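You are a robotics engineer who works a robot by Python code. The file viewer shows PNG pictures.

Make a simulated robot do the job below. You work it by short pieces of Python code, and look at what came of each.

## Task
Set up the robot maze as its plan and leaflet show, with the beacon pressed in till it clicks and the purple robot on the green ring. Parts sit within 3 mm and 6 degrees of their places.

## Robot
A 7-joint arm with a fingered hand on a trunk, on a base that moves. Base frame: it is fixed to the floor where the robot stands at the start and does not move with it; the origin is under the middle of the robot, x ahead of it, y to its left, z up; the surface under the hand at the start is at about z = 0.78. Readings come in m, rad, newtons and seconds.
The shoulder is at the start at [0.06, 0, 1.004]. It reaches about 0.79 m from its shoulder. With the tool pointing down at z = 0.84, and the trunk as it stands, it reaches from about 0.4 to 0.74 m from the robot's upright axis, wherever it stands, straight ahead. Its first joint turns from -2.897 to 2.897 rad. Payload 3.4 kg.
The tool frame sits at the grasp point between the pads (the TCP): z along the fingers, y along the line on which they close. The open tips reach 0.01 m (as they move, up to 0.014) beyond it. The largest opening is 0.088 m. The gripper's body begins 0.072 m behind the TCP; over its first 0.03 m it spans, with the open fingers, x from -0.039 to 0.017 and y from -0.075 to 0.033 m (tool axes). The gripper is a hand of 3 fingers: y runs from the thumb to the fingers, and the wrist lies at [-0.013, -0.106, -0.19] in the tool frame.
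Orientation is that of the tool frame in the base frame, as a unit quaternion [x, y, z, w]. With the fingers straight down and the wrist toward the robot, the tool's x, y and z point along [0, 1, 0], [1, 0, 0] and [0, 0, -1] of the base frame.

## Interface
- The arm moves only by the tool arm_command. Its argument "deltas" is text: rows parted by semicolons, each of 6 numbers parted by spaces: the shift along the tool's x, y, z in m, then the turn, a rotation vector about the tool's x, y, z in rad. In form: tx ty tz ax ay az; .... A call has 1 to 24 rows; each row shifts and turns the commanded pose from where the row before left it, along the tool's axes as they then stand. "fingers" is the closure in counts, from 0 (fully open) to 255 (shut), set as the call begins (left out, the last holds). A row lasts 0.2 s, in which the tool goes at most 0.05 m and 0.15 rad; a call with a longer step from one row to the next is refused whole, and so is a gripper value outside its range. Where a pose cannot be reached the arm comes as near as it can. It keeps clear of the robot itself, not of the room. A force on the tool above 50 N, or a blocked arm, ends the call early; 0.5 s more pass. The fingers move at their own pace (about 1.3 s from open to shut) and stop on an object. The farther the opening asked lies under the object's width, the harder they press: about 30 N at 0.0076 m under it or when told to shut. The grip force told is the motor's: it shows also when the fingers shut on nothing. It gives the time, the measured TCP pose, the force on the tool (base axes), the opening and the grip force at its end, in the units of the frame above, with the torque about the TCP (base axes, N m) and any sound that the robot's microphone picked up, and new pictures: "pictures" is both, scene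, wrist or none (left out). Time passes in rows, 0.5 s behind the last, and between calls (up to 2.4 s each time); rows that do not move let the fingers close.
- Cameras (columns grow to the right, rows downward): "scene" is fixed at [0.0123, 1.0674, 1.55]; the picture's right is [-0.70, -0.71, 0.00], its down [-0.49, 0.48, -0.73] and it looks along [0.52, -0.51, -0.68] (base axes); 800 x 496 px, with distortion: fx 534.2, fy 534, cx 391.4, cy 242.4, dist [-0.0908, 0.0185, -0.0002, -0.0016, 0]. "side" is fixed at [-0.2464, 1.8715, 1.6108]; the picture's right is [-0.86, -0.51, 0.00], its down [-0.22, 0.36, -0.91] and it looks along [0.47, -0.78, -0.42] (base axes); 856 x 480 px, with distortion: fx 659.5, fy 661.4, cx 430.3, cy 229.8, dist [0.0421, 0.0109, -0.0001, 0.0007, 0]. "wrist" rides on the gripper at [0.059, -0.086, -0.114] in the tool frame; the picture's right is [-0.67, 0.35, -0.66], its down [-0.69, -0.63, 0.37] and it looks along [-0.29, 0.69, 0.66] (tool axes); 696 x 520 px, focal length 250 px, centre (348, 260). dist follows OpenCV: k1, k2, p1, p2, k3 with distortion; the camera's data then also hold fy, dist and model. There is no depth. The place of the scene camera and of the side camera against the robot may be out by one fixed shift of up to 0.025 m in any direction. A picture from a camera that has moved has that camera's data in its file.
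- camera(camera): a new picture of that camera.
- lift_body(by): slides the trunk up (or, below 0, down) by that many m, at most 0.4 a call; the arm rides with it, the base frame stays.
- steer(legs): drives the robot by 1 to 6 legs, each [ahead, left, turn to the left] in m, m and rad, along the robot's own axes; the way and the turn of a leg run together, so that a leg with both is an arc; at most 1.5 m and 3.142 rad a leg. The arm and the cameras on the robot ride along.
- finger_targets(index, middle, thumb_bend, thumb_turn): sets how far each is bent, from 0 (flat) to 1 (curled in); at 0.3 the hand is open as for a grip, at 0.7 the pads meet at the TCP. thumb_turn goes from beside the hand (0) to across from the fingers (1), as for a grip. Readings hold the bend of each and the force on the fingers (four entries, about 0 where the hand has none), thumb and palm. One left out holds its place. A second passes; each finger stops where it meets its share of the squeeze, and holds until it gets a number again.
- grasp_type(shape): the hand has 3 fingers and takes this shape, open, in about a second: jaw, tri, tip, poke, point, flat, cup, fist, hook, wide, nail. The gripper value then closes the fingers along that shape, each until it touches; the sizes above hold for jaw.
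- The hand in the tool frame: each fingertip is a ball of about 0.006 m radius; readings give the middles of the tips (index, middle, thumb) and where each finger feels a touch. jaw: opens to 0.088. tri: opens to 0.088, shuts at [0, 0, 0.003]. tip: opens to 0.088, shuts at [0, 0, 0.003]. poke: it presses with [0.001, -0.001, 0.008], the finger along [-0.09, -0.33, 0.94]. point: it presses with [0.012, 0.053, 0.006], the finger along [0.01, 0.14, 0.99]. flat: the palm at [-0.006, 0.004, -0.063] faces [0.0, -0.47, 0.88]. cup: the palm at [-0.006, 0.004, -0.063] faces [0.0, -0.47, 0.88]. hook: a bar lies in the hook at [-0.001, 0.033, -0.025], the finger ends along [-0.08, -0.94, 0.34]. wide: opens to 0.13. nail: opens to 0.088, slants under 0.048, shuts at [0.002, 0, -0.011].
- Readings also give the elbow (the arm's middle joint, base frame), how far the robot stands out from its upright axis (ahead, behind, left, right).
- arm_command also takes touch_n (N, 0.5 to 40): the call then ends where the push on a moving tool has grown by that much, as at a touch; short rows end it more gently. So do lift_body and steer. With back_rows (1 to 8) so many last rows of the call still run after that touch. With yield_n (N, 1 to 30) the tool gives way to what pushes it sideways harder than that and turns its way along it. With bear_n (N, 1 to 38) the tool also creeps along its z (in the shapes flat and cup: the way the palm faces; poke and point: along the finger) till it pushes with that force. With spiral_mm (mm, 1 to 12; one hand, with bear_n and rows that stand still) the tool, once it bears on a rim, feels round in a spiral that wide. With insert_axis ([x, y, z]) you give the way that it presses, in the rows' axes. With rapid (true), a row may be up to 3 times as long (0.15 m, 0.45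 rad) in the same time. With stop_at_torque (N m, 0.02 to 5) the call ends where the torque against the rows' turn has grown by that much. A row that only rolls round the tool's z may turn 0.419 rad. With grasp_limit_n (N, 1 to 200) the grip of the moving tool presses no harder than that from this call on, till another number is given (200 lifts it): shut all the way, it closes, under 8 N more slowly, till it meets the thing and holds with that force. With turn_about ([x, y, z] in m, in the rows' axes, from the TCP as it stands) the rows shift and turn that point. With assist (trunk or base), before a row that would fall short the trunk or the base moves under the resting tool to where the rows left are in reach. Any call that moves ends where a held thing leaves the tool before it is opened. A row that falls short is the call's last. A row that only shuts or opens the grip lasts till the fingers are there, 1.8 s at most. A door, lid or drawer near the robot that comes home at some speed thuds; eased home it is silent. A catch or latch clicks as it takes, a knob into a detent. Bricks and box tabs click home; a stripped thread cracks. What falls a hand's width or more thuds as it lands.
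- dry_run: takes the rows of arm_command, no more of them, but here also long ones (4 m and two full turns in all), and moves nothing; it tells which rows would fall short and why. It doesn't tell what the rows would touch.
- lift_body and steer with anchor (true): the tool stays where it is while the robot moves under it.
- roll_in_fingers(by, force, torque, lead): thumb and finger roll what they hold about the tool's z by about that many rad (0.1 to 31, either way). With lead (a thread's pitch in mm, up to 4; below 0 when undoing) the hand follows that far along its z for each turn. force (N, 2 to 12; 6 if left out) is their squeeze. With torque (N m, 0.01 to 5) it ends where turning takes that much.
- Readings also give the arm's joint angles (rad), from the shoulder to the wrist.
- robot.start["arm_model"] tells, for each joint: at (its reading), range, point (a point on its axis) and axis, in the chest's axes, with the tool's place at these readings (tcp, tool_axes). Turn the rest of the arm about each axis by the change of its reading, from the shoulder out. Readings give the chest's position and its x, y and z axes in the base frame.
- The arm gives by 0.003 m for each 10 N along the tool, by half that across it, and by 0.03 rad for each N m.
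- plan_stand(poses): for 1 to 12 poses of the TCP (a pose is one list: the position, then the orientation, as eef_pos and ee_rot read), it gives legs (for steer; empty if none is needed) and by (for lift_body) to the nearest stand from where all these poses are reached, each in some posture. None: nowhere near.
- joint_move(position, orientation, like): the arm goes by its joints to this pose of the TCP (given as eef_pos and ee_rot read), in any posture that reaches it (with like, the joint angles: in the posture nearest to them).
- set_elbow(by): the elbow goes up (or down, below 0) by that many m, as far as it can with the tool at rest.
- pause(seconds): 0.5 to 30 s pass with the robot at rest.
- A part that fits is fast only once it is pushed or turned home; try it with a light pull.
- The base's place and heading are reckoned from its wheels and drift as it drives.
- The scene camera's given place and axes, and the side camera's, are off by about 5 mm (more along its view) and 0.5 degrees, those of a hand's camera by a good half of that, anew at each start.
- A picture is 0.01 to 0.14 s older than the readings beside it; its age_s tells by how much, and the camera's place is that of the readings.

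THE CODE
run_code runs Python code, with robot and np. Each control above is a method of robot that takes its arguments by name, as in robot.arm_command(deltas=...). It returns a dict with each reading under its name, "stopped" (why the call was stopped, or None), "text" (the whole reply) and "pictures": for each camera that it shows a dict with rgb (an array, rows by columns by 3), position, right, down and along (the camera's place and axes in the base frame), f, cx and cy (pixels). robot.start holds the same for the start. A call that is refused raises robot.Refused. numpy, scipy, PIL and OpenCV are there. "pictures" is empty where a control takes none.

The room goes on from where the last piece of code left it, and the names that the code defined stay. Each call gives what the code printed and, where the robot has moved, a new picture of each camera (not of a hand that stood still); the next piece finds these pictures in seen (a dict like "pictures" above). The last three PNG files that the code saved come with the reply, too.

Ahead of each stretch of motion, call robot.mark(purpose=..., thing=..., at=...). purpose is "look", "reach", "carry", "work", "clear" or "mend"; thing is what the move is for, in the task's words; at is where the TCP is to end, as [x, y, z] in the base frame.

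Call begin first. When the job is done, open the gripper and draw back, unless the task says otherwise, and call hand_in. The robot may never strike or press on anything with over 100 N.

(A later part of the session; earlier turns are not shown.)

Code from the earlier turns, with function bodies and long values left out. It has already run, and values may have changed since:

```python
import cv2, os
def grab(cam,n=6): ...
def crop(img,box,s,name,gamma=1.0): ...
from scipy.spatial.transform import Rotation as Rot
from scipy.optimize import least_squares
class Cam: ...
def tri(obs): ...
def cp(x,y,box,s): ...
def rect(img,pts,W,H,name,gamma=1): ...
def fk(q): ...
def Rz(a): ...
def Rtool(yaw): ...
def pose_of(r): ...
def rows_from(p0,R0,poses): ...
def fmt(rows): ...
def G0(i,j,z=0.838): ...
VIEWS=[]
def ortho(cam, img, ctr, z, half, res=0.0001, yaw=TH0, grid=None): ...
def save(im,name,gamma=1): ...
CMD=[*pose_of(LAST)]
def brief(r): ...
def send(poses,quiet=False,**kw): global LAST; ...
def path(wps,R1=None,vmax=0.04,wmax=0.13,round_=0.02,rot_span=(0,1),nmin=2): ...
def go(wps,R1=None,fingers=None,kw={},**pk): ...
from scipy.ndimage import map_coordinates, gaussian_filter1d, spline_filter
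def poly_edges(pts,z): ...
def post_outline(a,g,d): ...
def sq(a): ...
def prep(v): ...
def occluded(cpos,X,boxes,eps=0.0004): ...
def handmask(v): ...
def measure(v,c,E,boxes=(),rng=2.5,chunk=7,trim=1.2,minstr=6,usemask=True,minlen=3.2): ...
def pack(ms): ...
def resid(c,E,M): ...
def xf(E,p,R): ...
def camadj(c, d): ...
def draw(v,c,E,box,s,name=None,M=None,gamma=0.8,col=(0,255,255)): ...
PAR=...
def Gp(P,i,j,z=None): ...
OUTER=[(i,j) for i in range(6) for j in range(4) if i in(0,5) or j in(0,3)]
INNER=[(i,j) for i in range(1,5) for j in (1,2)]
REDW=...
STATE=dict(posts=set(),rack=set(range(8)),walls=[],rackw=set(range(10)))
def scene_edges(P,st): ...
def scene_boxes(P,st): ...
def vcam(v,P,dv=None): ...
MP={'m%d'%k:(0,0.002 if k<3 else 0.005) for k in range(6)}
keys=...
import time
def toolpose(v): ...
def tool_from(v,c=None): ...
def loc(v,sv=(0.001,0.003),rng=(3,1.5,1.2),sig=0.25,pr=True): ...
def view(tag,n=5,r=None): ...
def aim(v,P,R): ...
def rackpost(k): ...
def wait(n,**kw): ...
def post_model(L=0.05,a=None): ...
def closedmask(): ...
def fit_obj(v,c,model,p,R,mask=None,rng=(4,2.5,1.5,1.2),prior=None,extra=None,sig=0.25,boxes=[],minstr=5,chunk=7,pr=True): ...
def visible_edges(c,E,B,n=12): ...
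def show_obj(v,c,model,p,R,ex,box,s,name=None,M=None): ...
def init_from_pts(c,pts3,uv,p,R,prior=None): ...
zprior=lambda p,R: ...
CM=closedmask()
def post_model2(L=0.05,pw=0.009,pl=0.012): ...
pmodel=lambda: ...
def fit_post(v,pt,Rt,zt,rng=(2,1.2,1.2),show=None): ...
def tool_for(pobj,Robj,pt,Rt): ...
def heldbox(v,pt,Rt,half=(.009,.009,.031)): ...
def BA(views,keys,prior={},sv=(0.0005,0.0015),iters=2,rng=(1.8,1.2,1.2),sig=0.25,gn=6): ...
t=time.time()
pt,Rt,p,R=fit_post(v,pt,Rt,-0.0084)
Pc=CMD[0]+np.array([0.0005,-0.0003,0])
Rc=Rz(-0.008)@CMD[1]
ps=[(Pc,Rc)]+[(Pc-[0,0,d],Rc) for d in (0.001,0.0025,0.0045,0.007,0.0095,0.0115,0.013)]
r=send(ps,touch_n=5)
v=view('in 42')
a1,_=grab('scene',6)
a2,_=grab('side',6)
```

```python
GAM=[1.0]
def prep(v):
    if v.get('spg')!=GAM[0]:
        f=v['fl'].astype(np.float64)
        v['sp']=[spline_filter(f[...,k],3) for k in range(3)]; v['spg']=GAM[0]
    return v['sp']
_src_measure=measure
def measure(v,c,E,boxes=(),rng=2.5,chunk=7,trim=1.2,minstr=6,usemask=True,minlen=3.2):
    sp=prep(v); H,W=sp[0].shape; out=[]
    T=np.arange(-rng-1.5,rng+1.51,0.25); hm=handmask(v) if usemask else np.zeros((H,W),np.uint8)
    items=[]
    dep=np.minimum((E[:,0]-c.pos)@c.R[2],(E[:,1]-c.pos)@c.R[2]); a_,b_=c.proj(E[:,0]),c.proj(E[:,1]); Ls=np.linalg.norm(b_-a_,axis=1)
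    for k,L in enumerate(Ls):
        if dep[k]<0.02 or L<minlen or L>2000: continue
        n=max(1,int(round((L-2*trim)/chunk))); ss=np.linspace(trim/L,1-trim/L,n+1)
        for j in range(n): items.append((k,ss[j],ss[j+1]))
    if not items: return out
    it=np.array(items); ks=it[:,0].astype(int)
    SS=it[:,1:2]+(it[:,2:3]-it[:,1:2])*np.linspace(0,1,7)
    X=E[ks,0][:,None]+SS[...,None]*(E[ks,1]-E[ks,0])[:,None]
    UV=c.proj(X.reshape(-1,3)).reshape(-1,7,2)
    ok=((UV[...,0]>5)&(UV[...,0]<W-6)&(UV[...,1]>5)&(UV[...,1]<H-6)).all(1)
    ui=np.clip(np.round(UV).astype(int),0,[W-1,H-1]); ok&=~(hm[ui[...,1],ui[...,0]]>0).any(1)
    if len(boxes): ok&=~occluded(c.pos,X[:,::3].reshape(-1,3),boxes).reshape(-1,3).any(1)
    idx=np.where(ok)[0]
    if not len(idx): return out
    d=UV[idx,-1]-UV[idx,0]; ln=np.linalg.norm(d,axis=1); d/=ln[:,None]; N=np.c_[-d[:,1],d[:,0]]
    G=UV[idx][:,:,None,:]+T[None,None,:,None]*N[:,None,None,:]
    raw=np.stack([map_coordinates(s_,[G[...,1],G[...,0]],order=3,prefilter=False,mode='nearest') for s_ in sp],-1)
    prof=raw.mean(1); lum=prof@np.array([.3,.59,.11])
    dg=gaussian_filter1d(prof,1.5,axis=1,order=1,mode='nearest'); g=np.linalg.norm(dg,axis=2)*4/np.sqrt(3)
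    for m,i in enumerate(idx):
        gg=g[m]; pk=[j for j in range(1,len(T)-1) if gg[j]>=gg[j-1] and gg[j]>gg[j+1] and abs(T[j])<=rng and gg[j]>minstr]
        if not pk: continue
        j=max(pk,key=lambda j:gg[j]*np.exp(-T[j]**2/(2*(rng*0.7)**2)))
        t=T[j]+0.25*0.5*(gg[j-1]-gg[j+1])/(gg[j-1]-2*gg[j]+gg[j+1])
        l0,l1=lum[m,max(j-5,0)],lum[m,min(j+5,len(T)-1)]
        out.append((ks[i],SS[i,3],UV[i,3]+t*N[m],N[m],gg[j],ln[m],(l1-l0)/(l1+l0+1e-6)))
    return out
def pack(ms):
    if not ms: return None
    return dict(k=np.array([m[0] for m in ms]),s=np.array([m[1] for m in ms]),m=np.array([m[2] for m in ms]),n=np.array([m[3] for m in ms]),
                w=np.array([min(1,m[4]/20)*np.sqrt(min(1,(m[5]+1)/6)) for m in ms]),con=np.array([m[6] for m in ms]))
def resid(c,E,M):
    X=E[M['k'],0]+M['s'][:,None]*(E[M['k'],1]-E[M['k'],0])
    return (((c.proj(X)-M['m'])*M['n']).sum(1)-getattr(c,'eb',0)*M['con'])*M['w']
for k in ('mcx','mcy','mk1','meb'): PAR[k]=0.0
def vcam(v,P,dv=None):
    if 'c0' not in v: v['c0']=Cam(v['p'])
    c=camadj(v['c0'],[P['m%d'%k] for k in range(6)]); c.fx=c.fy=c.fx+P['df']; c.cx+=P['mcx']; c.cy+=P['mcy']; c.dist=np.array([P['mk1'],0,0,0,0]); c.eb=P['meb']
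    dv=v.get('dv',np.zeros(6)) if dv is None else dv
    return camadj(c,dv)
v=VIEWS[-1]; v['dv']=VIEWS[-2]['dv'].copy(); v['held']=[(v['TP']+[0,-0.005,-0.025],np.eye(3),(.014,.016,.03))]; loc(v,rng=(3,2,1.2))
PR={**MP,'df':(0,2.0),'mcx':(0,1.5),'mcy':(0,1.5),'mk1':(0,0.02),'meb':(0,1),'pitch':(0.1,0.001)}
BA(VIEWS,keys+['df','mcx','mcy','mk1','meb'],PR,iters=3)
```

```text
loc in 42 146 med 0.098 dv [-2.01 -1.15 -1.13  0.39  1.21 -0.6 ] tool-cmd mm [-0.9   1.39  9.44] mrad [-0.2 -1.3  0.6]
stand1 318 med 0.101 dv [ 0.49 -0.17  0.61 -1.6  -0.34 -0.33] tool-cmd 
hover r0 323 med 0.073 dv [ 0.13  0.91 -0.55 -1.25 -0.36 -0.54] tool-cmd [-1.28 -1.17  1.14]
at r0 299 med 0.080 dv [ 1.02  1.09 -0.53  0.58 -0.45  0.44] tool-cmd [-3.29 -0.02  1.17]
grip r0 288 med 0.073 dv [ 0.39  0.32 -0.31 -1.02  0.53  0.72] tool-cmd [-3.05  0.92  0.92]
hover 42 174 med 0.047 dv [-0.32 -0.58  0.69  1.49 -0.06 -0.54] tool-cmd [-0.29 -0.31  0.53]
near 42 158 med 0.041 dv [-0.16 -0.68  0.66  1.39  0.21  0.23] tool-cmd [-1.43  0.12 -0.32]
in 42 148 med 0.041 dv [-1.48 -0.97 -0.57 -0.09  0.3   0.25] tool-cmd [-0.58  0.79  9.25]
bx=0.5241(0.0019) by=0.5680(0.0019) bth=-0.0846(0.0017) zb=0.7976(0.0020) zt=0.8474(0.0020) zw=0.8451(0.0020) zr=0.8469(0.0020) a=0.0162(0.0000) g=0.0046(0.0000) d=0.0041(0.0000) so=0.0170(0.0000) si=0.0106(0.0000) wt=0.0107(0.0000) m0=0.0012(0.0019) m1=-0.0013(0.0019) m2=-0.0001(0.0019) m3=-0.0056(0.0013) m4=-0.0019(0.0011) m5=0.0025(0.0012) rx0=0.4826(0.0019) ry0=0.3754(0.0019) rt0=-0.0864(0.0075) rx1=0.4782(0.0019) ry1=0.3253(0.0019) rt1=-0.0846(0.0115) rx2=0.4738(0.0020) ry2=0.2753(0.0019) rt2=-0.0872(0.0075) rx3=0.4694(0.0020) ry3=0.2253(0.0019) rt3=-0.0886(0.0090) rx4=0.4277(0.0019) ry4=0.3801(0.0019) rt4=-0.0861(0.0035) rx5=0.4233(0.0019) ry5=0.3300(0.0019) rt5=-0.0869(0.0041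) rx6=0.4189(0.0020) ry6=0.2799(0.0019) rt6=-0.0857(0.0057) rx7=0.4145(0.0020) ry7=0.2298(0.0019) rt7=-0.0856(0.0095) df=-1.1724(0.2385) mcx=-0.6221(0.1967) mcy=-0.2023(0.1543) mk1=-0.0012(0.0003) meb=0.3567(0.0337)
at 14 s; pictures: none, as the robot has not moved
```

```python
PAR['cap']=0.003; PAR['wt']=0.010; PAR['zw']=PAR['zt']
def scene_edges(P,st):
    Rb=Rz(P['bth']); Es=[]; names=[]
    po=poly_edges(post_outline(P['a'],P['g'],P['d']),0); so=np.r_[poly_edges(sq(P['so']),0),poly_edges(sq(P['si']),0)]
    for ij in INNER:
        if ij not in st['posts']: Es.append(xf(so,Gp(P,*ij),Rb)); names+=[('s',ij)]*8
    sides={(0,1):0,(-1,0):1,(0,-1):2,(1,0):3}
    for ij in OUTER:
        skip=[sides[(q[0]-ij[0],q[1]-ij[1])] for q in [b if a==ij else a for a,b in REDW+st['walls'] if ij in(a,b)]]
        keep=[5*k+m for k in range(4) for m in range(5) if k not in skip]
        Es.append(xf(po[keep],Gp(P,*ij,P['zt']),Rb)); names+=[('o',ij)]*len(keep)
    for a,b in REDW:
        A,B=Gp(P,*a,P['zw']),Gp(P,*b,P['zw']); d=(B-A)/P['pitch']; n=np.array([-d[1],d[0],0]); lo=np.array([0,0,-P['cap']])
        for s in(-1,1):
            e=np.array([A+d*.012,B-d*.012])+s*n*P['wt']/2; Es.append(np.array([e,e+lo])); names+=[('far',s*n),('near',s*n)]
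    for k in sorted(st['rack']):
        Es.append(xf(po,np.array([P['rx%d'%k],P['ry%d'%k],P['zr']]),Rz(P['rt%d'%k]))); names+=[('r',k)]*20
    return np.concatenate(Es),names
def smeasure(v,c,rng):
    E,names=scene_edges(PAR,v['st']); ok=np.ones(len(E),bool)
    for k,nm in enumerate(names):
        if nm[0] in('far','near'): ok[k]=((c.pos-E[k,0])@nm[1]>0)==(nm[0]=='near')
    ix=np.where(ok)[0]; M=pack(measure(v,c,E[ix],scene_boxes(PAR,v['st'])+v.get('held',[]),rng=rng))
    if M is not None: M['k']=ix[M['k']]
    return M
def loc(v,sv=(0.0012,0.003),rng=(3,2,1.2,1.2),sig=0.2,pr=True,init=True):
    E,_=scene_edges(PAR,v['st']); sw=np.repeat(sv,3); best=None
    starts=[v.get('dv',np.zeros(6))]+([w['dv'] for w in VIEWS[-2:-1] if 'dv' in w and w is not v] if init else [])
    for x in starts:
        for g in rng:
            M=smeasure(v,vcam(v,PAR,x),g); s_=sig*max(1,g/1.2)**1.5
            def f(x):
                e=resid(vcam(v,PAR,x),E,M)/s_
                return np.r_[np.sign(e)*np.sqrt(np.log1p(e*e)),x/sw]
            sol=least_squares(f,x,x_scale=1e-3); x=sol.x
        e=resid(vcam(v,PAR,x),E,M); sc=np.sum(M['w']*np.exp(-(e/0.2)**2))
        if best is None or sc>best[0]: best=(sc,x,M,e,sol)
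    sc,x,M,e,sol=best
    v['dv']=x; v['M']=M; v['TP'],v['TR']=tool_from(v)
    if pr: print('loc',v['tag'],len(e),'med %.3f'%np.median(abs(e)),'dv',np.round(x*1e3,2),'TP',v['TP'],'tool-cmd mm',np.round((v['TP']-v['cmd'][0])*1e3,2),'mrad',np.round(Rot.from_matrix(v['TR']@v['cmd'][1].T).as_rotvec()*1e3,1))
    return v['TP'],v['TR']
def BA(views,keys,prior={},sv=(0.0007,0.0012),iters=2,rng=(1.8,1.2,1.2),sig=0.2,gn=5,pr=True):
    nk=len(keys); sw=np.repeat(sv,3)
    for it in range(iters):
        Ms=[smeasure(v,vcam(v,PAR),rng[min(it,len(rng)-1)]) for v in views]
        for g in range(gn):
            N=nk+6*len(views); A=np.zeros((N,N)); b=np.zeros(N); cache={}
            for n,(v,M) in enumerate(zip(views,Ms)):
                key=str(v['st'])
                if key not in cache:
                    cache[key]=[scene_edges(PAR,v['st'])[0]]+[None if k[0]=='m' or k=='df' else scene_edges({**PAR,k:PAR[k]+1e-6},v['st'])[0] for k in keys]
                Es=cache[key]; dv=v.setdefault('dv',np.zeros(6)); c=vcam(v,PAR); e=resid(c,Es[0],M)/sig
                J=np.zeros((len(e),nk+6))
                for j,k in enumerate(keys):
                    J[:,j]=((resid(vcam(v,{**PAR,k:PAR[k]+1e-6}),Es[0],M) if Es[j+1] is None else resid(c,Es[j+1],M))/sig-e)/1e-6
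                for j in range(6): J[:,nk+j]=(resid(vcam(v,PAR,dv+1e-6*np.eye(6)[j]),Es[0],M)/sig-e)/1e-6
                w=1/(1+e*e); ix=np.r_[np.arange(nk),nk+6*n+np.arange(6)]
                A[np.ix_(ix,ix)]+=J.T@(J*w[:,None]); b[ix]+=J.T@(e*w)
                A[ix[nk:],ix[nk:]]+=1/sw**2; b[ix[nk:]]+=dv/sw**2; v['med']=(len(e),np.median(abs(e))*sig)
            for j,k in enumerate(keys):
                m,s=prior.get(k,(PAR[k],0.02)); A[j,j]+=1/s**2; b[j]+=(PAR[k]-m)/s**2
            dx=-np.linalg.solve(A,b)
            for j,k in enumerate(keys): PAR[k]+=dx[j]
            for n,v in enumerate(views): v['dv']=v['dv']+dx[nk+6*n:nk+6*n+6]
    sd=np.sqrt(np.diag(np.linalg.inv(A)))
    for v in views:
        v['TP'],v['TR']=tool_from(v)
        if pr: print(v['tag'],v['med'][0],'med %.3f'%v['med'][1],'dv',np.round(v['dv']*1e3,2), 'tool-cmd',np.round((v['TP']-v['cmd'][0])*1e3,2) if 'cmd' in v else '')
    print(' '.join('%s=%.4f(%.4f)'%(k,PAR[k],s) for k,s in zip(keys,sd) if k[0]!='r'))
KEYS=keys+['df','mcx','mcy','mk1','meb','cap']
BA(VIEWS,KEYS,PR,iters=3)
PL,PW,PG=0.05,0.010,0.010
v=VIEWS[-1]; c=vcam(v,PAR); TP,TR=v['TP'],v['TR']; H=Gp(PAR,4,2); h=.008
Q=lambda pts:np.array([cp(x,y,(270,265),12) for x,y in pts])
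pts=[(-h,-h,-.05),(-h,h,-.05),(h,h,-.05),(h,h,0),(-.005,.005,-.06),(-.005,-.005,-.06)]
uv=Q([(385,946),(263,692),(392,598),(1085,372),(226,738),(308,888)])
def lowest(p,R,pg=None): return min((p+R@np.array([x,y,-PL-(pg or PG)]))[2] for x,y in sq(PW))
zp=lambda p,R:[(lowest(p,R)-PAR['zb'])/0.001]
p,R=init_from_pts(c,pts,uv,TP+[0,-0.005,.012],Rz(-0.5),zp)
m2=np.zeros((520,696),np.uint8)
cv2.fillPoly(m2,[np.round(Q([(560,720),(570,600),(630,520),(620,430),(760,260),(960,400),(930,470),(830,510),(880,550),(1060,565),(1130,400),(1400,100),(1400,1140),(900,1000),(760,850),(610,790)])).astype(np.int32)],1)
p,R,ex,M=fit_obj(v,c,post_model2,p,R,m2,rng=(1.5,1.2,1.2),prior=None,extra=[0.05,0.010,0.010],chunk=5)
print('in tool mm',np.round(TR.T@(p-TP)*1e3,2),'rot',np.round(np.degrees(Rot.from_matrix(R@Rz(PAR['bth']).T).as_rotvec()),2),'tip-hole mm',np.round((p+R@[0,0,-ex[0]-ex[2]]-H)*1e3,2))
PM=post_model2(PL,PW,PG)
p,R,_,M=fit_obj(v,c,pmodel,p,R,m2,rng=(1.5,1.2,1.2),prior=None,chunk=5)
print('in tool mm',np.round(TR.T@(p-TP)*1e3,2),'rot',np.round(np.degrees(Rot.from_matrix(R@Rz(PAR['bth']).T).as_rotvec()),2),'tip-hole mm',np.round((p+R@[0,0,-PL-PG]-H)*1e3,2))
show_obj(v,c,pmodel,p,R,[],(270,280,380,360),12,'a.png',M)
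```

```text
stand1 350 med 0.078 dv [ 0.43  0.4   0.11 -0.82 -0.69  1.  ] tool-cmd 
hover r0 341 med 0.059 dv [-0.05  1.05 -0.41  0.19 -0.06 -0.72] tool-cmd [-1.15 -1.1   0.97]
at r0 312 med 0.060 dv [ 1.01  0.77 -0.25  0.55 -0.16 -0.45] tool-cmd [-2.88  0.03  1.13]
grip r0 303 med 0.060 dv [ 0.38 -0.01 -0.04 -1.14  0.85 -0.18] tool-cmd [-2.64  0.98  0.88]
hover 42 221 med 0.036 dv [-0.26 -0.56  0.5   1.11  0.21 -0.32] tool-cmd [-0.45 -0.36  0.7 ]
near 42 202 med 0.043 dv [-0.06 -0.68  0.64  0.81 -0.08  0.45] tool-cmd [-1.5   0.05 -0.29]
in 42 191 med 0.043 dv [-1.37 -1.04 -0.56 -0.89 -0.15  0.34] tool-cmd [-0.62  0.73  9.26]
bx=0.5241(0.0019) by=0.5674(0.0019) bth=-0.0841(0.0021) zb=0.7965(0.0020) zt=0.8463(0.0020) zw=0.8461(0.0020) zr=0.8462(0.0020) a=0.0160(0.0000) g=0.0046(0.0000) d=0.0040(0.0000) so=0.0169(0.0000) si=0.0107(0.0000) wt=0.0098(0.0000) m0=0.0007(0.0019) m1=-0.0006(0.0019) m2=-0.0000(0.0019) m3=-0.0035(0.0015) m4=-0.0013(0.0010) m5=0.0019(0.0014) df=-0.0156(0.1857) mcx=-0.5544(0.1525) mcy=-0.4976(0.1226) mk1=-0.0000(0.0002) meb=0.4765(0.0246) cap=0.0025(0.0000)
[ 0.5  0.1 -0.2  1.   3.4 -2.8 -0.2 -0.2 -1.4  1.1 -1.7  0.6 -0.6]
fit n 42 med 0.063 sd [ 0.82  0.71  1.09 21.15 23.44  7.62  1.32  0.83  0.88] extra [0.0494 0.0086 0.0103]
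in tool mm [-11.3   -0.74  -9.31] rot [  4.59   4.46 -21.95] tip-hole mm [-2.19  0.01 -0.39]
fit n 42 med 0.070 sd [0.48 0.45 0.63 5.14 5.04 8.15] extra []
in tool mm [-10.89  -1.29 -10.02] rot [  3.98   3.47 -21.93] tip-hole mm [-1.85 -0.3  -0.11]
at 14 s; pictures: a.png
```

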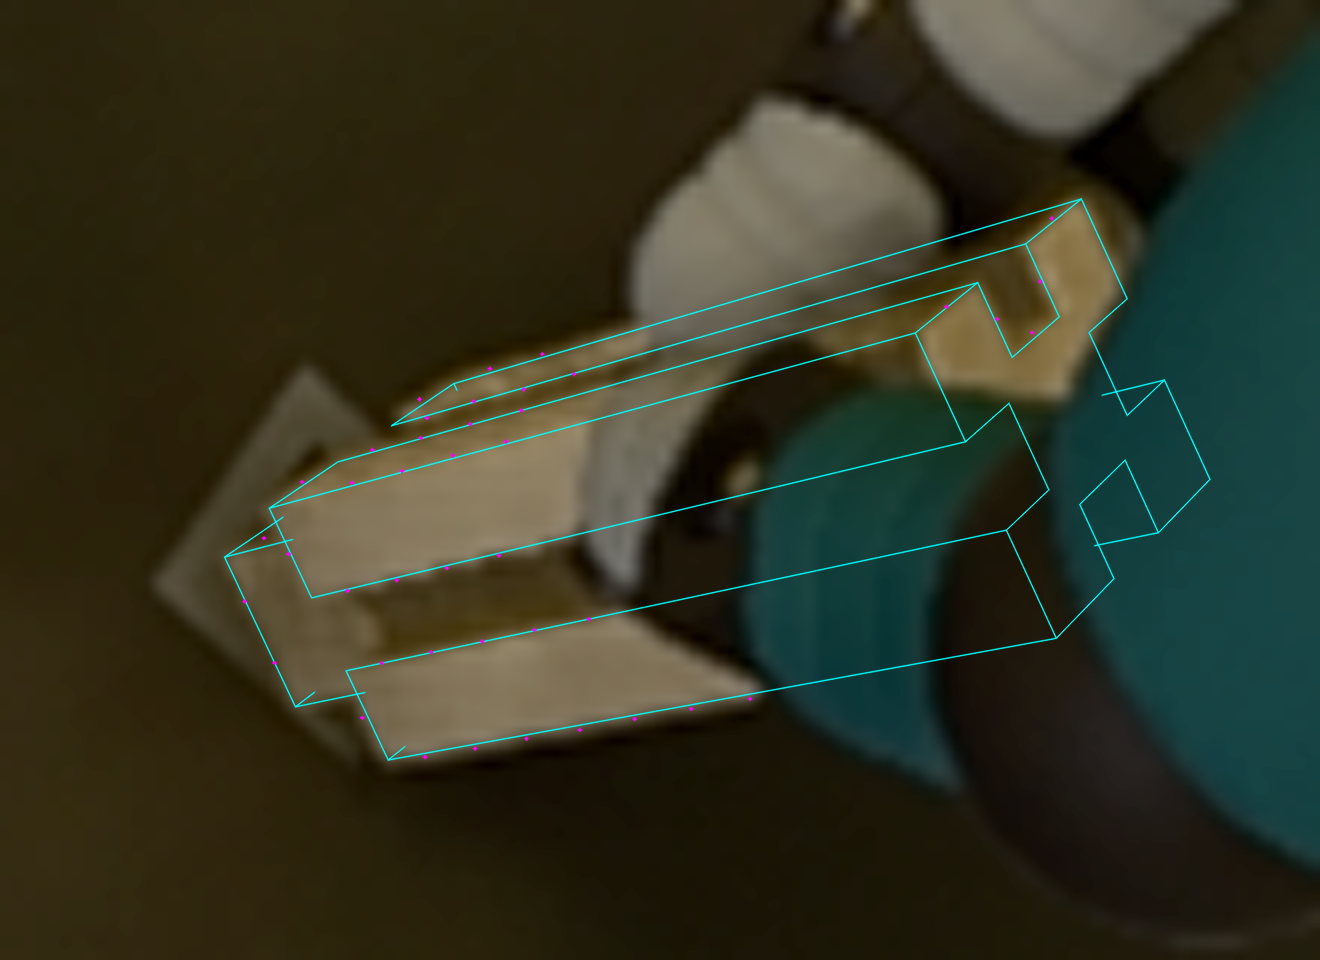

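```python
PAR.update(df=0.0,mcx=-0.5,mcy=-0.5,mk1=0.0,a=0.016,g=0.0046,d=0.004)
KEYS=[k for k in KEYS if k not in('df','mcx','mcy','mk1','a','g','d')]
BA(VIEWS,KEYS,PR,iters=1,rng=(1.2,))
PM=post_model2(PL,PW,PG)
pT,RT=p.copy(),R.copy()
for w in VIEWS[4:6]:
    c=vcam(w,PAR); TP,TR=w['TP'],w['TR']
    for zp in (None,lambda p,R:[((TR.T@(p-TP))[2]+0.0084)/0.0004]):
        p,R,_,M=fit_obj(w,c,pmodel,TP+TR@pt,TR@Rt,CM,rng=(1.5,1.2,1.2),prior=zp,chunk=5)
        print(w['tag'],'in tool mm',np.round(TR.T@(p-TP)*1e3,2),'rot',np.round(np.degrees(Rot.from_matrix(R@Rz(PAR['bth']).T).as_rotvec()),2),'tip-hole mm',np.round((p+R@[0,0,-PL-PG]-Gp(PAR,4,2))*1e3,2))
w=VIEWS[3]; print('rack post in tool at grip',w['TR'].T@(rackpost(0)-w['TP']))
c=vcam(w,PAR); TP,TR=w['TP'],w['TR']
p,R,_,M=fit_obj(w,c,lambda:post_model(),TP+TR@(pt+[0,-0.001,0]),Rot.from_rotvec([0,-.05,0]).as_matrix()@Rz(-0.08),CM,rng=(2.5,1.5,1.2),prior=lambda p,R:[(p[2]-PAR['zr']-0.0003)/0.0003],chunk=5)
print(w['tag'],'in tool mm',np.round(TR.T@(p-TP)*1e3,2),'rot',np.round(np.degrees(Rot.from_matrix(R@Rz(PAR['bth']).T).as_rotvec()),2),'foot',np.round((p+R@[0,0,-PL]-rackpost(0))*1e3,2))
show_obj(w,c,lambda:post_model(),p,R,[],(270,270,380,360),10,'a.png',M)
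# fingertips
ims=[]
for w in (VIEWS[1],VIEWS[4]):
    c=vcam(w,PAR,np.zeros(6)); P,R=toolpose(w); E=[]
    for ft in w['r']['fingertips']:
        X=P+R@np.array(ft); d=X-c.pos; d/=np.linalg.norm(d); e1=np.cross(d,[0,0,1]); e1/=np.linalg.norm(e1); e2=np.cross(d,e1)
        pts=np.array([X+.006*(np.cos(t)*e1+np.sin(t)*e2) for t in np.linspace(0,6.283,25)]); E+=list(np.stack([pts[:-1],pts[1:]],1))
    ims.append(draw(w,c,np.array(E),(295,250,385,365),8))
save(np.hstack(ims),'b.png')
```

```text
stand1 350 med 0.078 dv [ 0.43  0.45  0.11 -0.79 -0.71  1.08] tool-cmd 
hover r0 341 med 0.060 dv [-0.06  1.07 -0.4   0.25 -0.05 -0.65] tool-cmd [-1.15 -1.1   0.94]
at r0 312 med 0.059 dv [ 1.01  0.76 -0.24  0.51 -0.17 -0.4 ] tool-cmd [-2.86  0.04  1.11]
grip r0 303 med 0.057 dv [ 0.37 -0.02 -0.02 -1.17  0.85 -0.13] tool-cmd [-2.62  0.98  0.87]
hover 42 221 med 0.039 dv [-0.24 -0.58  0.48  1.08  0.2  -0.41] tool-cmd [-0.45 -0.35  0.73]
near 42 202 med 0.045 dv [-0.05 -0.7   0.63  0.82 -0.06  0.36] tool-cmd [-1.5   0.06 -0.27]
in 42 191 med 0.042 dv [-1.36 -1.05 -0.57 -0.88 -0.13  0.26] tool-cmd [-0.61  0.74  9.29]
bx=0.5242(0.0019) by=0.5674(0.0019) bth=-0.0840(0.0021) zb=0.7965(0.0020) zt=0.8463(0.0020) zw=0.8462(0.0020) zr=0.8463(0.0020) so=0.0169(0.0000) si=0.0107(0.0000) wt=0.0098(0.0000) m0=0.0007(0.0019) m1=-0.0006(0.0019) m2=-0.0000(0.0019) m3=-0.0033(0.0015) m4=-0.0012(0.0009) m5=0.0020(0.0014) meb=0.4582(0.0180) cap=0.0025(0.0000)
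fit n 50 med 0.081 sd [0.62 0.48 0.77 4.12 5.5  8.42] extra []
hover 42 in tool mm [-4.36 -2.69 -9.94] rot [ 1.09 -0.79 -2.11] tip-hole mm [-2.67 -0.94 26.24]
fit n 50 med 0.114 sd [0.31 0.24 0.36 3.02 3.63 8.55] extra []
hover 42 in tool mm [-5.06 -1.58 -8.66] rot [ 1.4  -0.29 -1.94] tip-hole mm [-2.15 -1.4  24.96]
fit n 50 med 0.060 sd [0.6  0.45 0.72 3.72 5.48 8.14] extra []
near 42 in tool mm [-4.55 -2.27 -9.59] rot [-0.69 -0.55  0.99] tip-hole mm [-0.52  0.2   2.44]
fit n 50 med 0.067 sd [0.32 0.23 0.35 2.81 3.72 8.08] extra []
near 42 in tool mm [-5.08 -1.42 -8.6 ] rot [-0.44 -0.15  1.2 ] tip-hole mm [-0.12 -0.16  1.46]
rack post in tool at grip [-0.0034 -0.0003 -0.0096]
fit n 45 med 0.044 sd [0.25 0.2  0.29 4.55 4.7  7.35] extra []
grip r0 in tool mm [-3.91 -4.22 -9.92] rot [-0.13 -3.74  0.75] foot [ -0.7   -0.28 -49.57]
at 14 s; pictures: a.png, b.png
```

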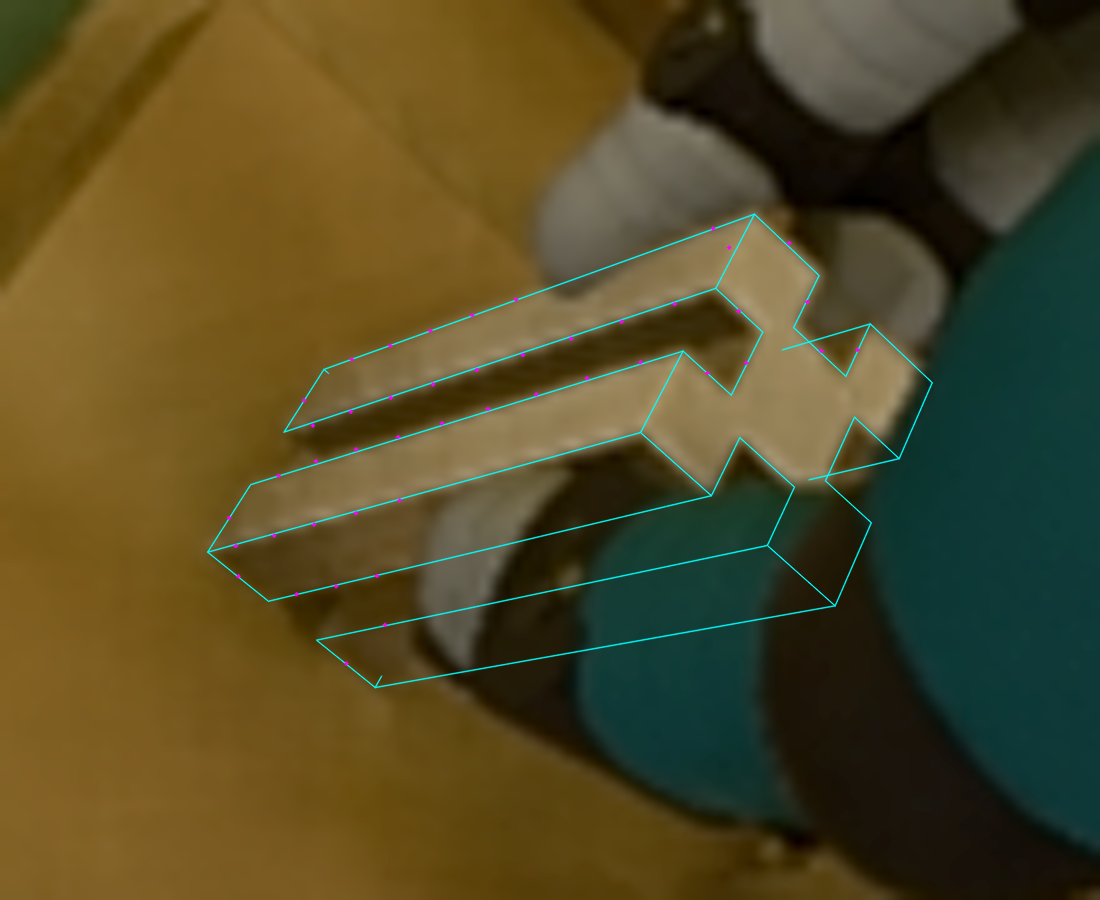

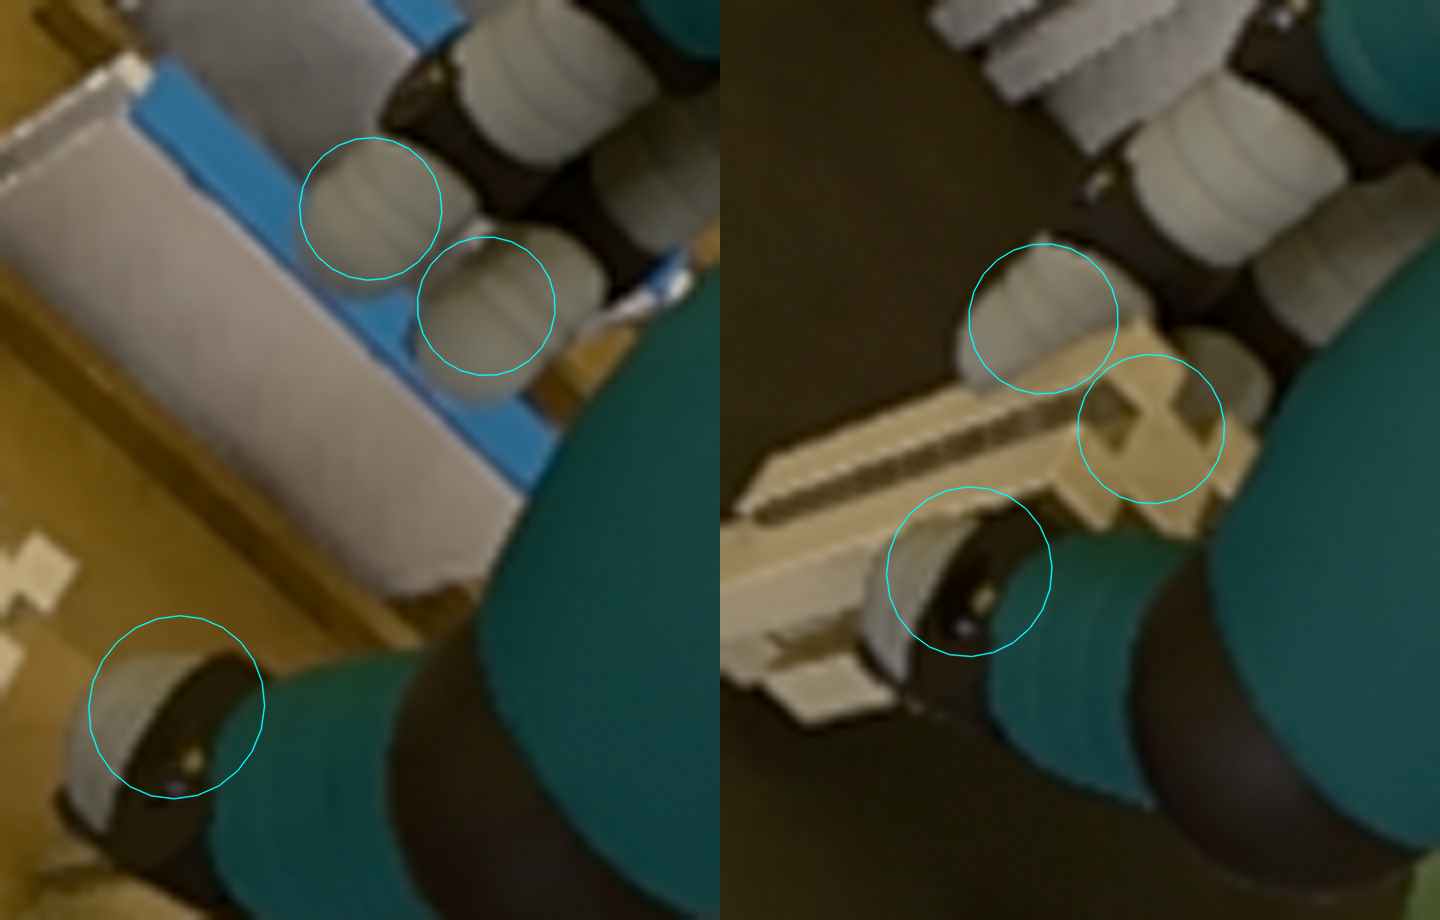

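```python
v=VIEWS[-1]; c=vcam(v,PAR); TP,TR=v['TP'],v['TR']; H=Gp(PAR,4,2)
p,R,_,M=fit_obj(v,c,pmodel,pT,RT,m2,rng=(1.2,1.2),chunk=5)
pt,Rt=TR.T@(p-TP),TR.T@R
# after the stop the commanded pose lies where the tool got to
CMD[0]=CMD[0]+np.array([0,0,0.0093]); v['cmd']=(CMD[0].copy(),CMD[1].copy())
robot.mark(purpose='mend',thing='first post',at=[H[0],H[1],0.85])
ps=[]
rv=Rot.from_matrix(Rz(PAR['bth'])@R.T).as_rotvec(); tip=p+R@[0,0,-PL-PG]
for s,dz in [(0,0.002),(0.08,0.004),(0.3,0.005),(0.55,0.005),(0.8,0.005),(0.95,0.0045),(1,0.004)]:
    Ro=Rot.from_rotvec(rv*s).as_matrix()@R; tp=tip+(H-tip)*s+[0,0,dz]
    ps.append(aim(v,*tool_for(tp+Ro@[0,0,PL+PG],Ro,pt,Rt)))
r=send(ps)
def fit_post(v,pt,Rt,zt=None,rng=(2,1.2,1.2),show=None,mask=None,zs=0.0004):
    TP,TR=v['TP'],v['TR']; c=vcam(v,PAR)
    zp=None if zt is None else (lambda p,R:[((TR.T@(p-TP))[2]-zt)/zs])
    p,R,_,M=fit_obj(v,c,pmodel,TP+TR@pt,TR@Rt,CM if mask is None else mask,rng=rng,prior=zp,chunk=5)
    pt,Rt=TR.T@(p-TP),TR.T@R
    print('in tool mm',np.round(pt*1e3,2),'rot vs board deg',np.round(np.degrees(Rot.from_matrix(R@Rz(PAR['bth']).T).as_rotvec()),2),'tip-hole mm',np.round((p+R@[0,0,-PL-PG]-H)*1e3,2))
    if show: show_obj(v,c,pmodel,p,R,[],(270,275,380,360),9,show,M)
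    return pt,Rt,p,R
def look_held(tag,pt,Rt):
    v=view(tag); v['TP'],v['TR']=toolpose(v); v['held']=heldbox(v,pt,Rt,(.011,.011,.031)); loc(v); return v
v=look_held('mend 42',pt,Rt); print(r['fingertips'])
pt,Rt,p,R=fit_post(v,pt,Rt,mask=m2,show='a.png')
```

```text
fit n 42 med 0.069 sd [0.48 0.45 0.62 5.12 4.98 8.19] extra []
t=16.3 eef_pos=[0.6233, 0.5701, 0.8472] wrist_force=[-0.4, -1.3, 0.2] moment=[-0.02, 0.01, 0.03] width=0.0081 finger_force=14.3 finger forces=[7.5, 11.7, 0.0, 0.0, 9.6, 0.1] | stopped: None | touch: [[0.0009, 0.0024, 0.0022], [-0.0075, 0.0076, 0.0041], [-0.0013, -0.0072, 0.001]] / joints allow a turn about the tool's z of: [2.443, -1.745]
loc mend 42 220 med 0.045 dv [-0.76 -0.08 -0.4  -1.5   0.38 -1.38] TP [0.6228 0.5694 0.8487] tool-cmd mm [-0.54  1.48 -0.26] mrad [-1.9 -0.7  2.2]
[[0.004, 0.002, 0.0006], [-0.0089, 0.0099, 0.0026], [-0.0004, -0.0093, 0.0006]]
fit n 45 med 0.068 sd [0.68 0.28 0.56 3.46 6.93 8.83] extra []
in tool mm [-9.36 -0.59 -9.74] rot vs board deg [-1.98  0.15  7.91] tip-hole mm [0.72 0.15 3.  ]
at 16 s; pictures: scene, wrist, side, a.png
```

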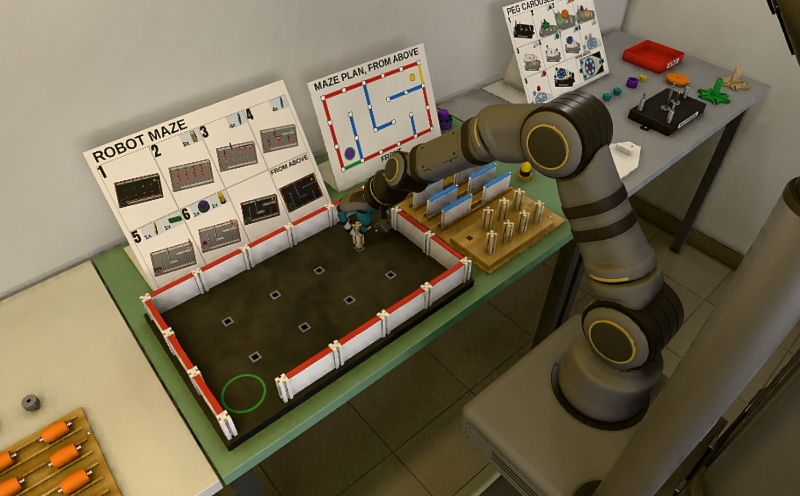

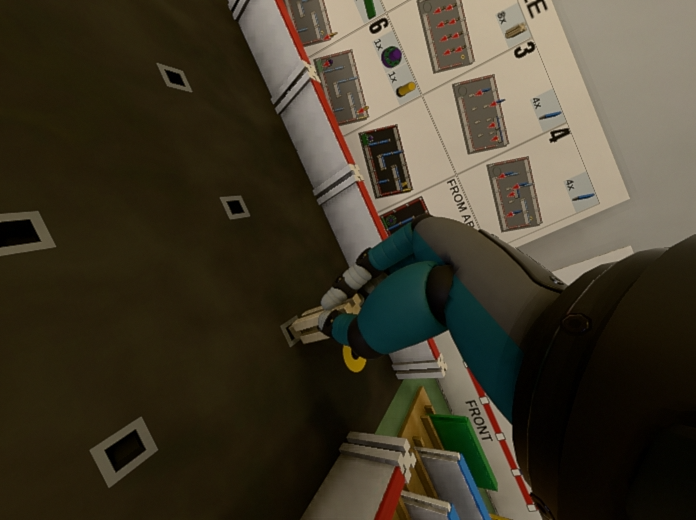

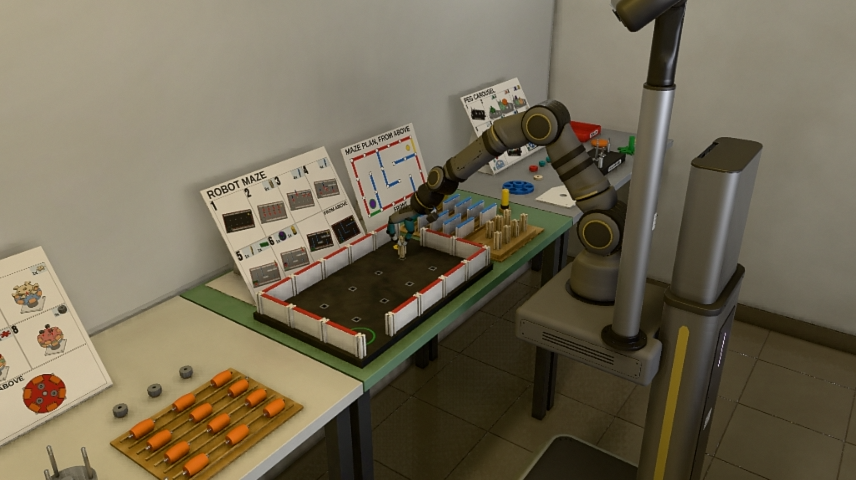

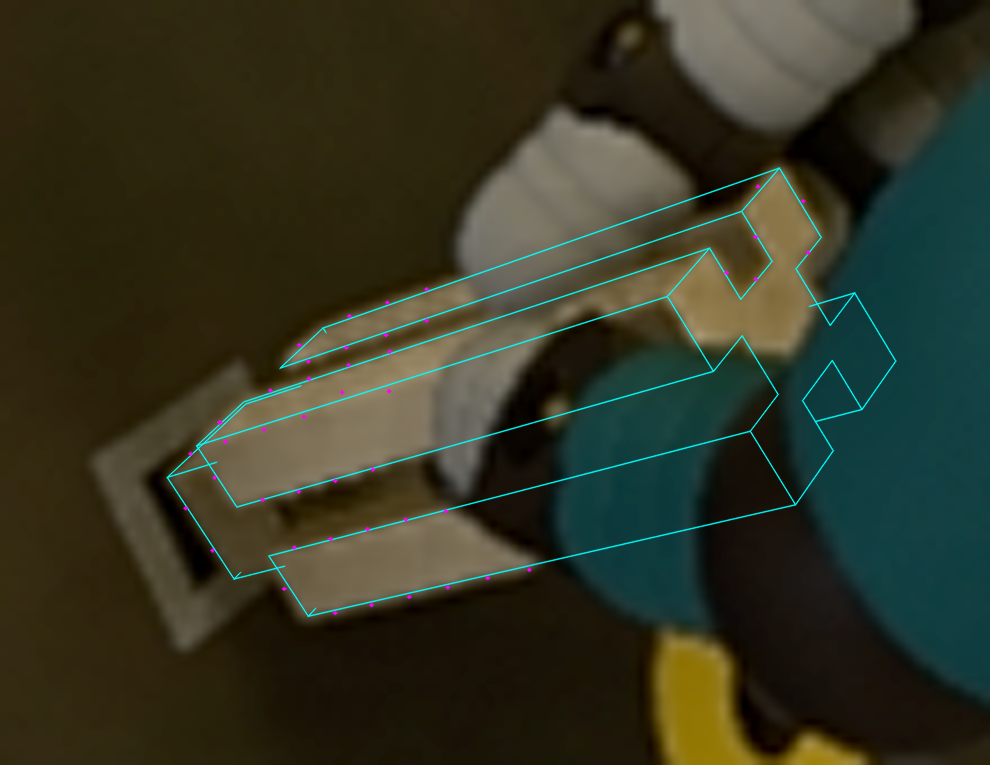

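```python
def align(v,pt,Rt,gap,n=3,off=(0,0)):
    Pc,Rc=aim(v,*tool_for(H+[off[0],off[1],PL+PG+gap],Rz(PAR['bth']),pt,Rt))
    ps=path([Pc],Rc,nmin=n); return send(ps)
r=align(v,pt,Rt,0.0015)
v=look_held('mend 42b',pt,Rt); print(r['fingertips'])
pt,Rt,p,R=fit_post(v,pt,Rt,mask=m2,show='a.png')
```

```text
t=17.5 eef_pos=[0.6243, 0.5661, 0.8486] wrist_force=[-0.1, 0.3, -0.3] moment=[0.02, 0.0, -0.02] width=0.0076 finger_force=15.4 finger forces=[4.6, 10.4, 0.1, 0.0, 8.9, 0.0] | stopped: None | touch: [[0.0006, 0.0016, 0.0009], [-0.0072, 0.0079, 0.0032], [-0.0023, -0.0073, 0.0021]] / joints allow a turn about the tool's z of: [2.269, -1.745]
loc mend 42b 210 med 0.045 dv [-0.51 -0.75 -0.01  0.43  0.15  0.02] TP [0.6235 0.5671 0.848 ] tool-cmd mm [-0.33  0.9   0.13] mrad [-3.6 -1.9  5.1]
[[0.004, 0.002, 0.0006], [-0.0089, 0.0099, 0.0026], [-0.0004, -0.0093, 0.0006]]
fit n 43 med 0.073 sd [0.65 0.35 0.58 3.71 6.39 8.6 ] extra []
in tool mm [-9.35 -0.83 -9.49] rot vs board deg [-0.1  -0.81  1.96] tip-hole mm [ 0.85 -0.71  1.64]
at 17 s; pictures: scene, wrist, side, a.png
```

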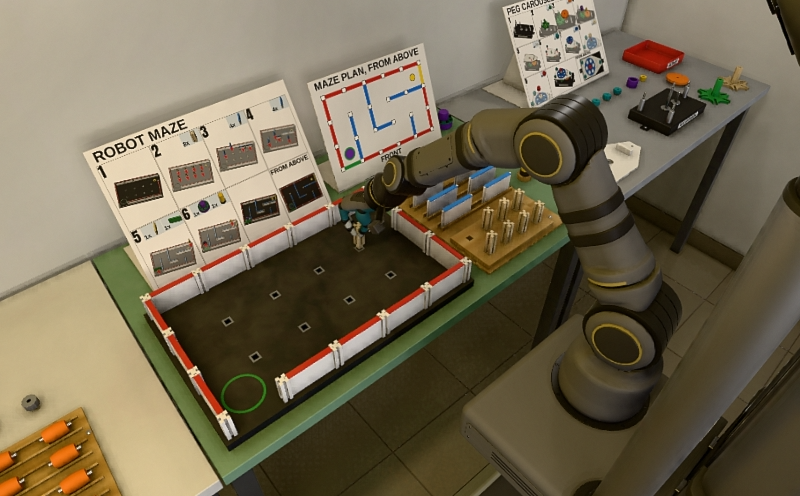

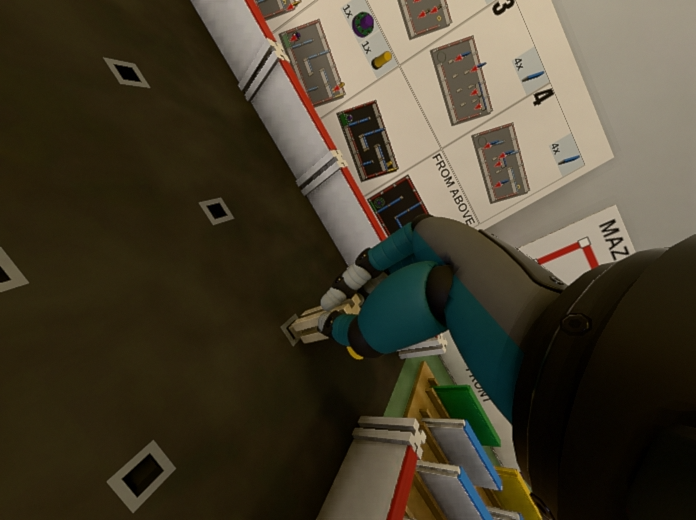

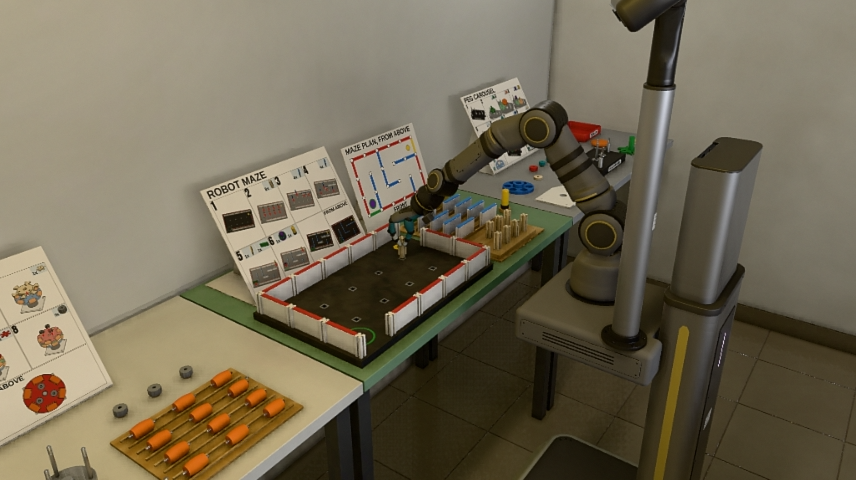

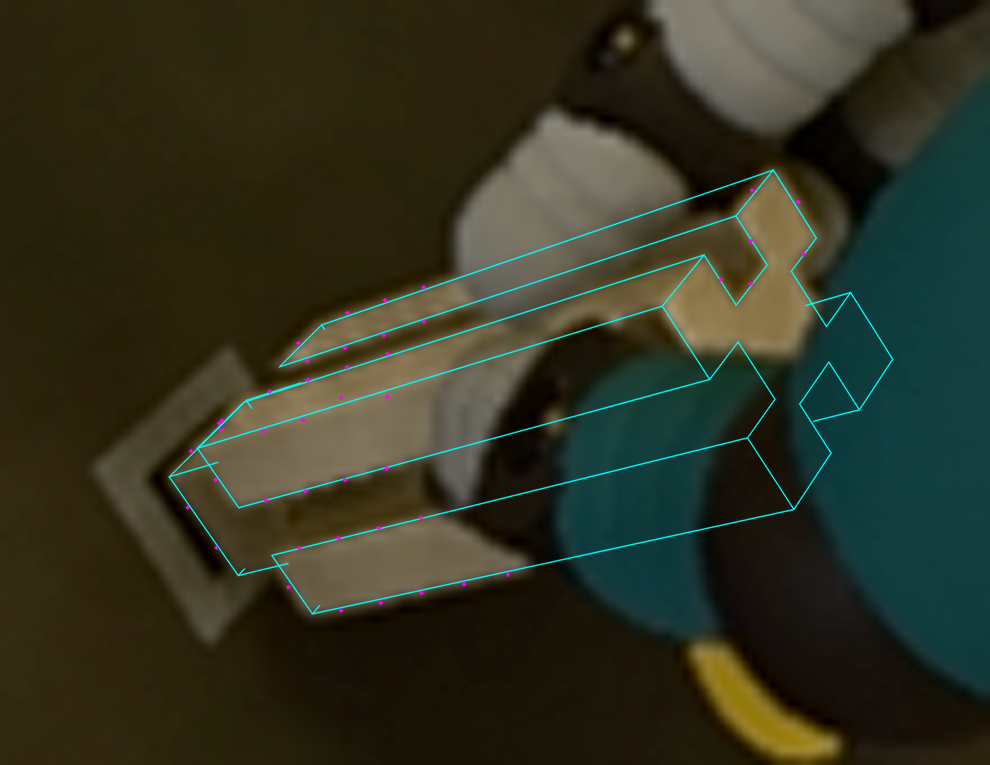

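```python
r=align(v,pt,Rt,0.0008,n=2)
v=look_held('mend 42c',pt,Rt); print(r['fingertips'])
pt,Rt,p,R=fit_post(v,pt,Rt,mask=m2,show='a.png')
```

```text
t=18.6 eef_pos=[0.6228, 0.5678, 0.8466] wrist_force=[-0.6, -0.4, 0.0] moment=[-0.01, 0.01, 0.01] width=0.0045 finger_force=17.6 finger forces=[4.1, 13.2, 0.1, 0.1, 11.9, 0.1] | stopped: None | touch: [[0.0016, -0.0001, 0.0014], [-0.0107, 0.0071, 0.003], [-0.0009, -0.0052, 0.0007]] / joints allow a turn about the tool's z of: [2.094, -1.745]
loc mend 42c 204 med 0.042 dv [ 0.37 -0.41 -0.03  0.72 -0.93 -0.43] TP [0.6232 0.5673 0.8465] tool-cmd mm [-0.77  0.46 -0.52] mrad [-2.2 -0.9  3.3]
[[0.0061, 0.0022, 0.0014], [-0.0123, 0.0076, 0.0033], [0.0004, -0.0076, 0.0013]]
fit n 36 med 0.079 sd [0.85 0.49 0.77 5.29 9.14 7.98] extra []
in tool mm [ -8.49  -1.12 -10.78] rot vs board deg [ -3.62   0.41 -15.93] tip-hole mm [-1.88 -3.25  1.47]
at 19 s; pictures: scene, wrist, side, a.png
```

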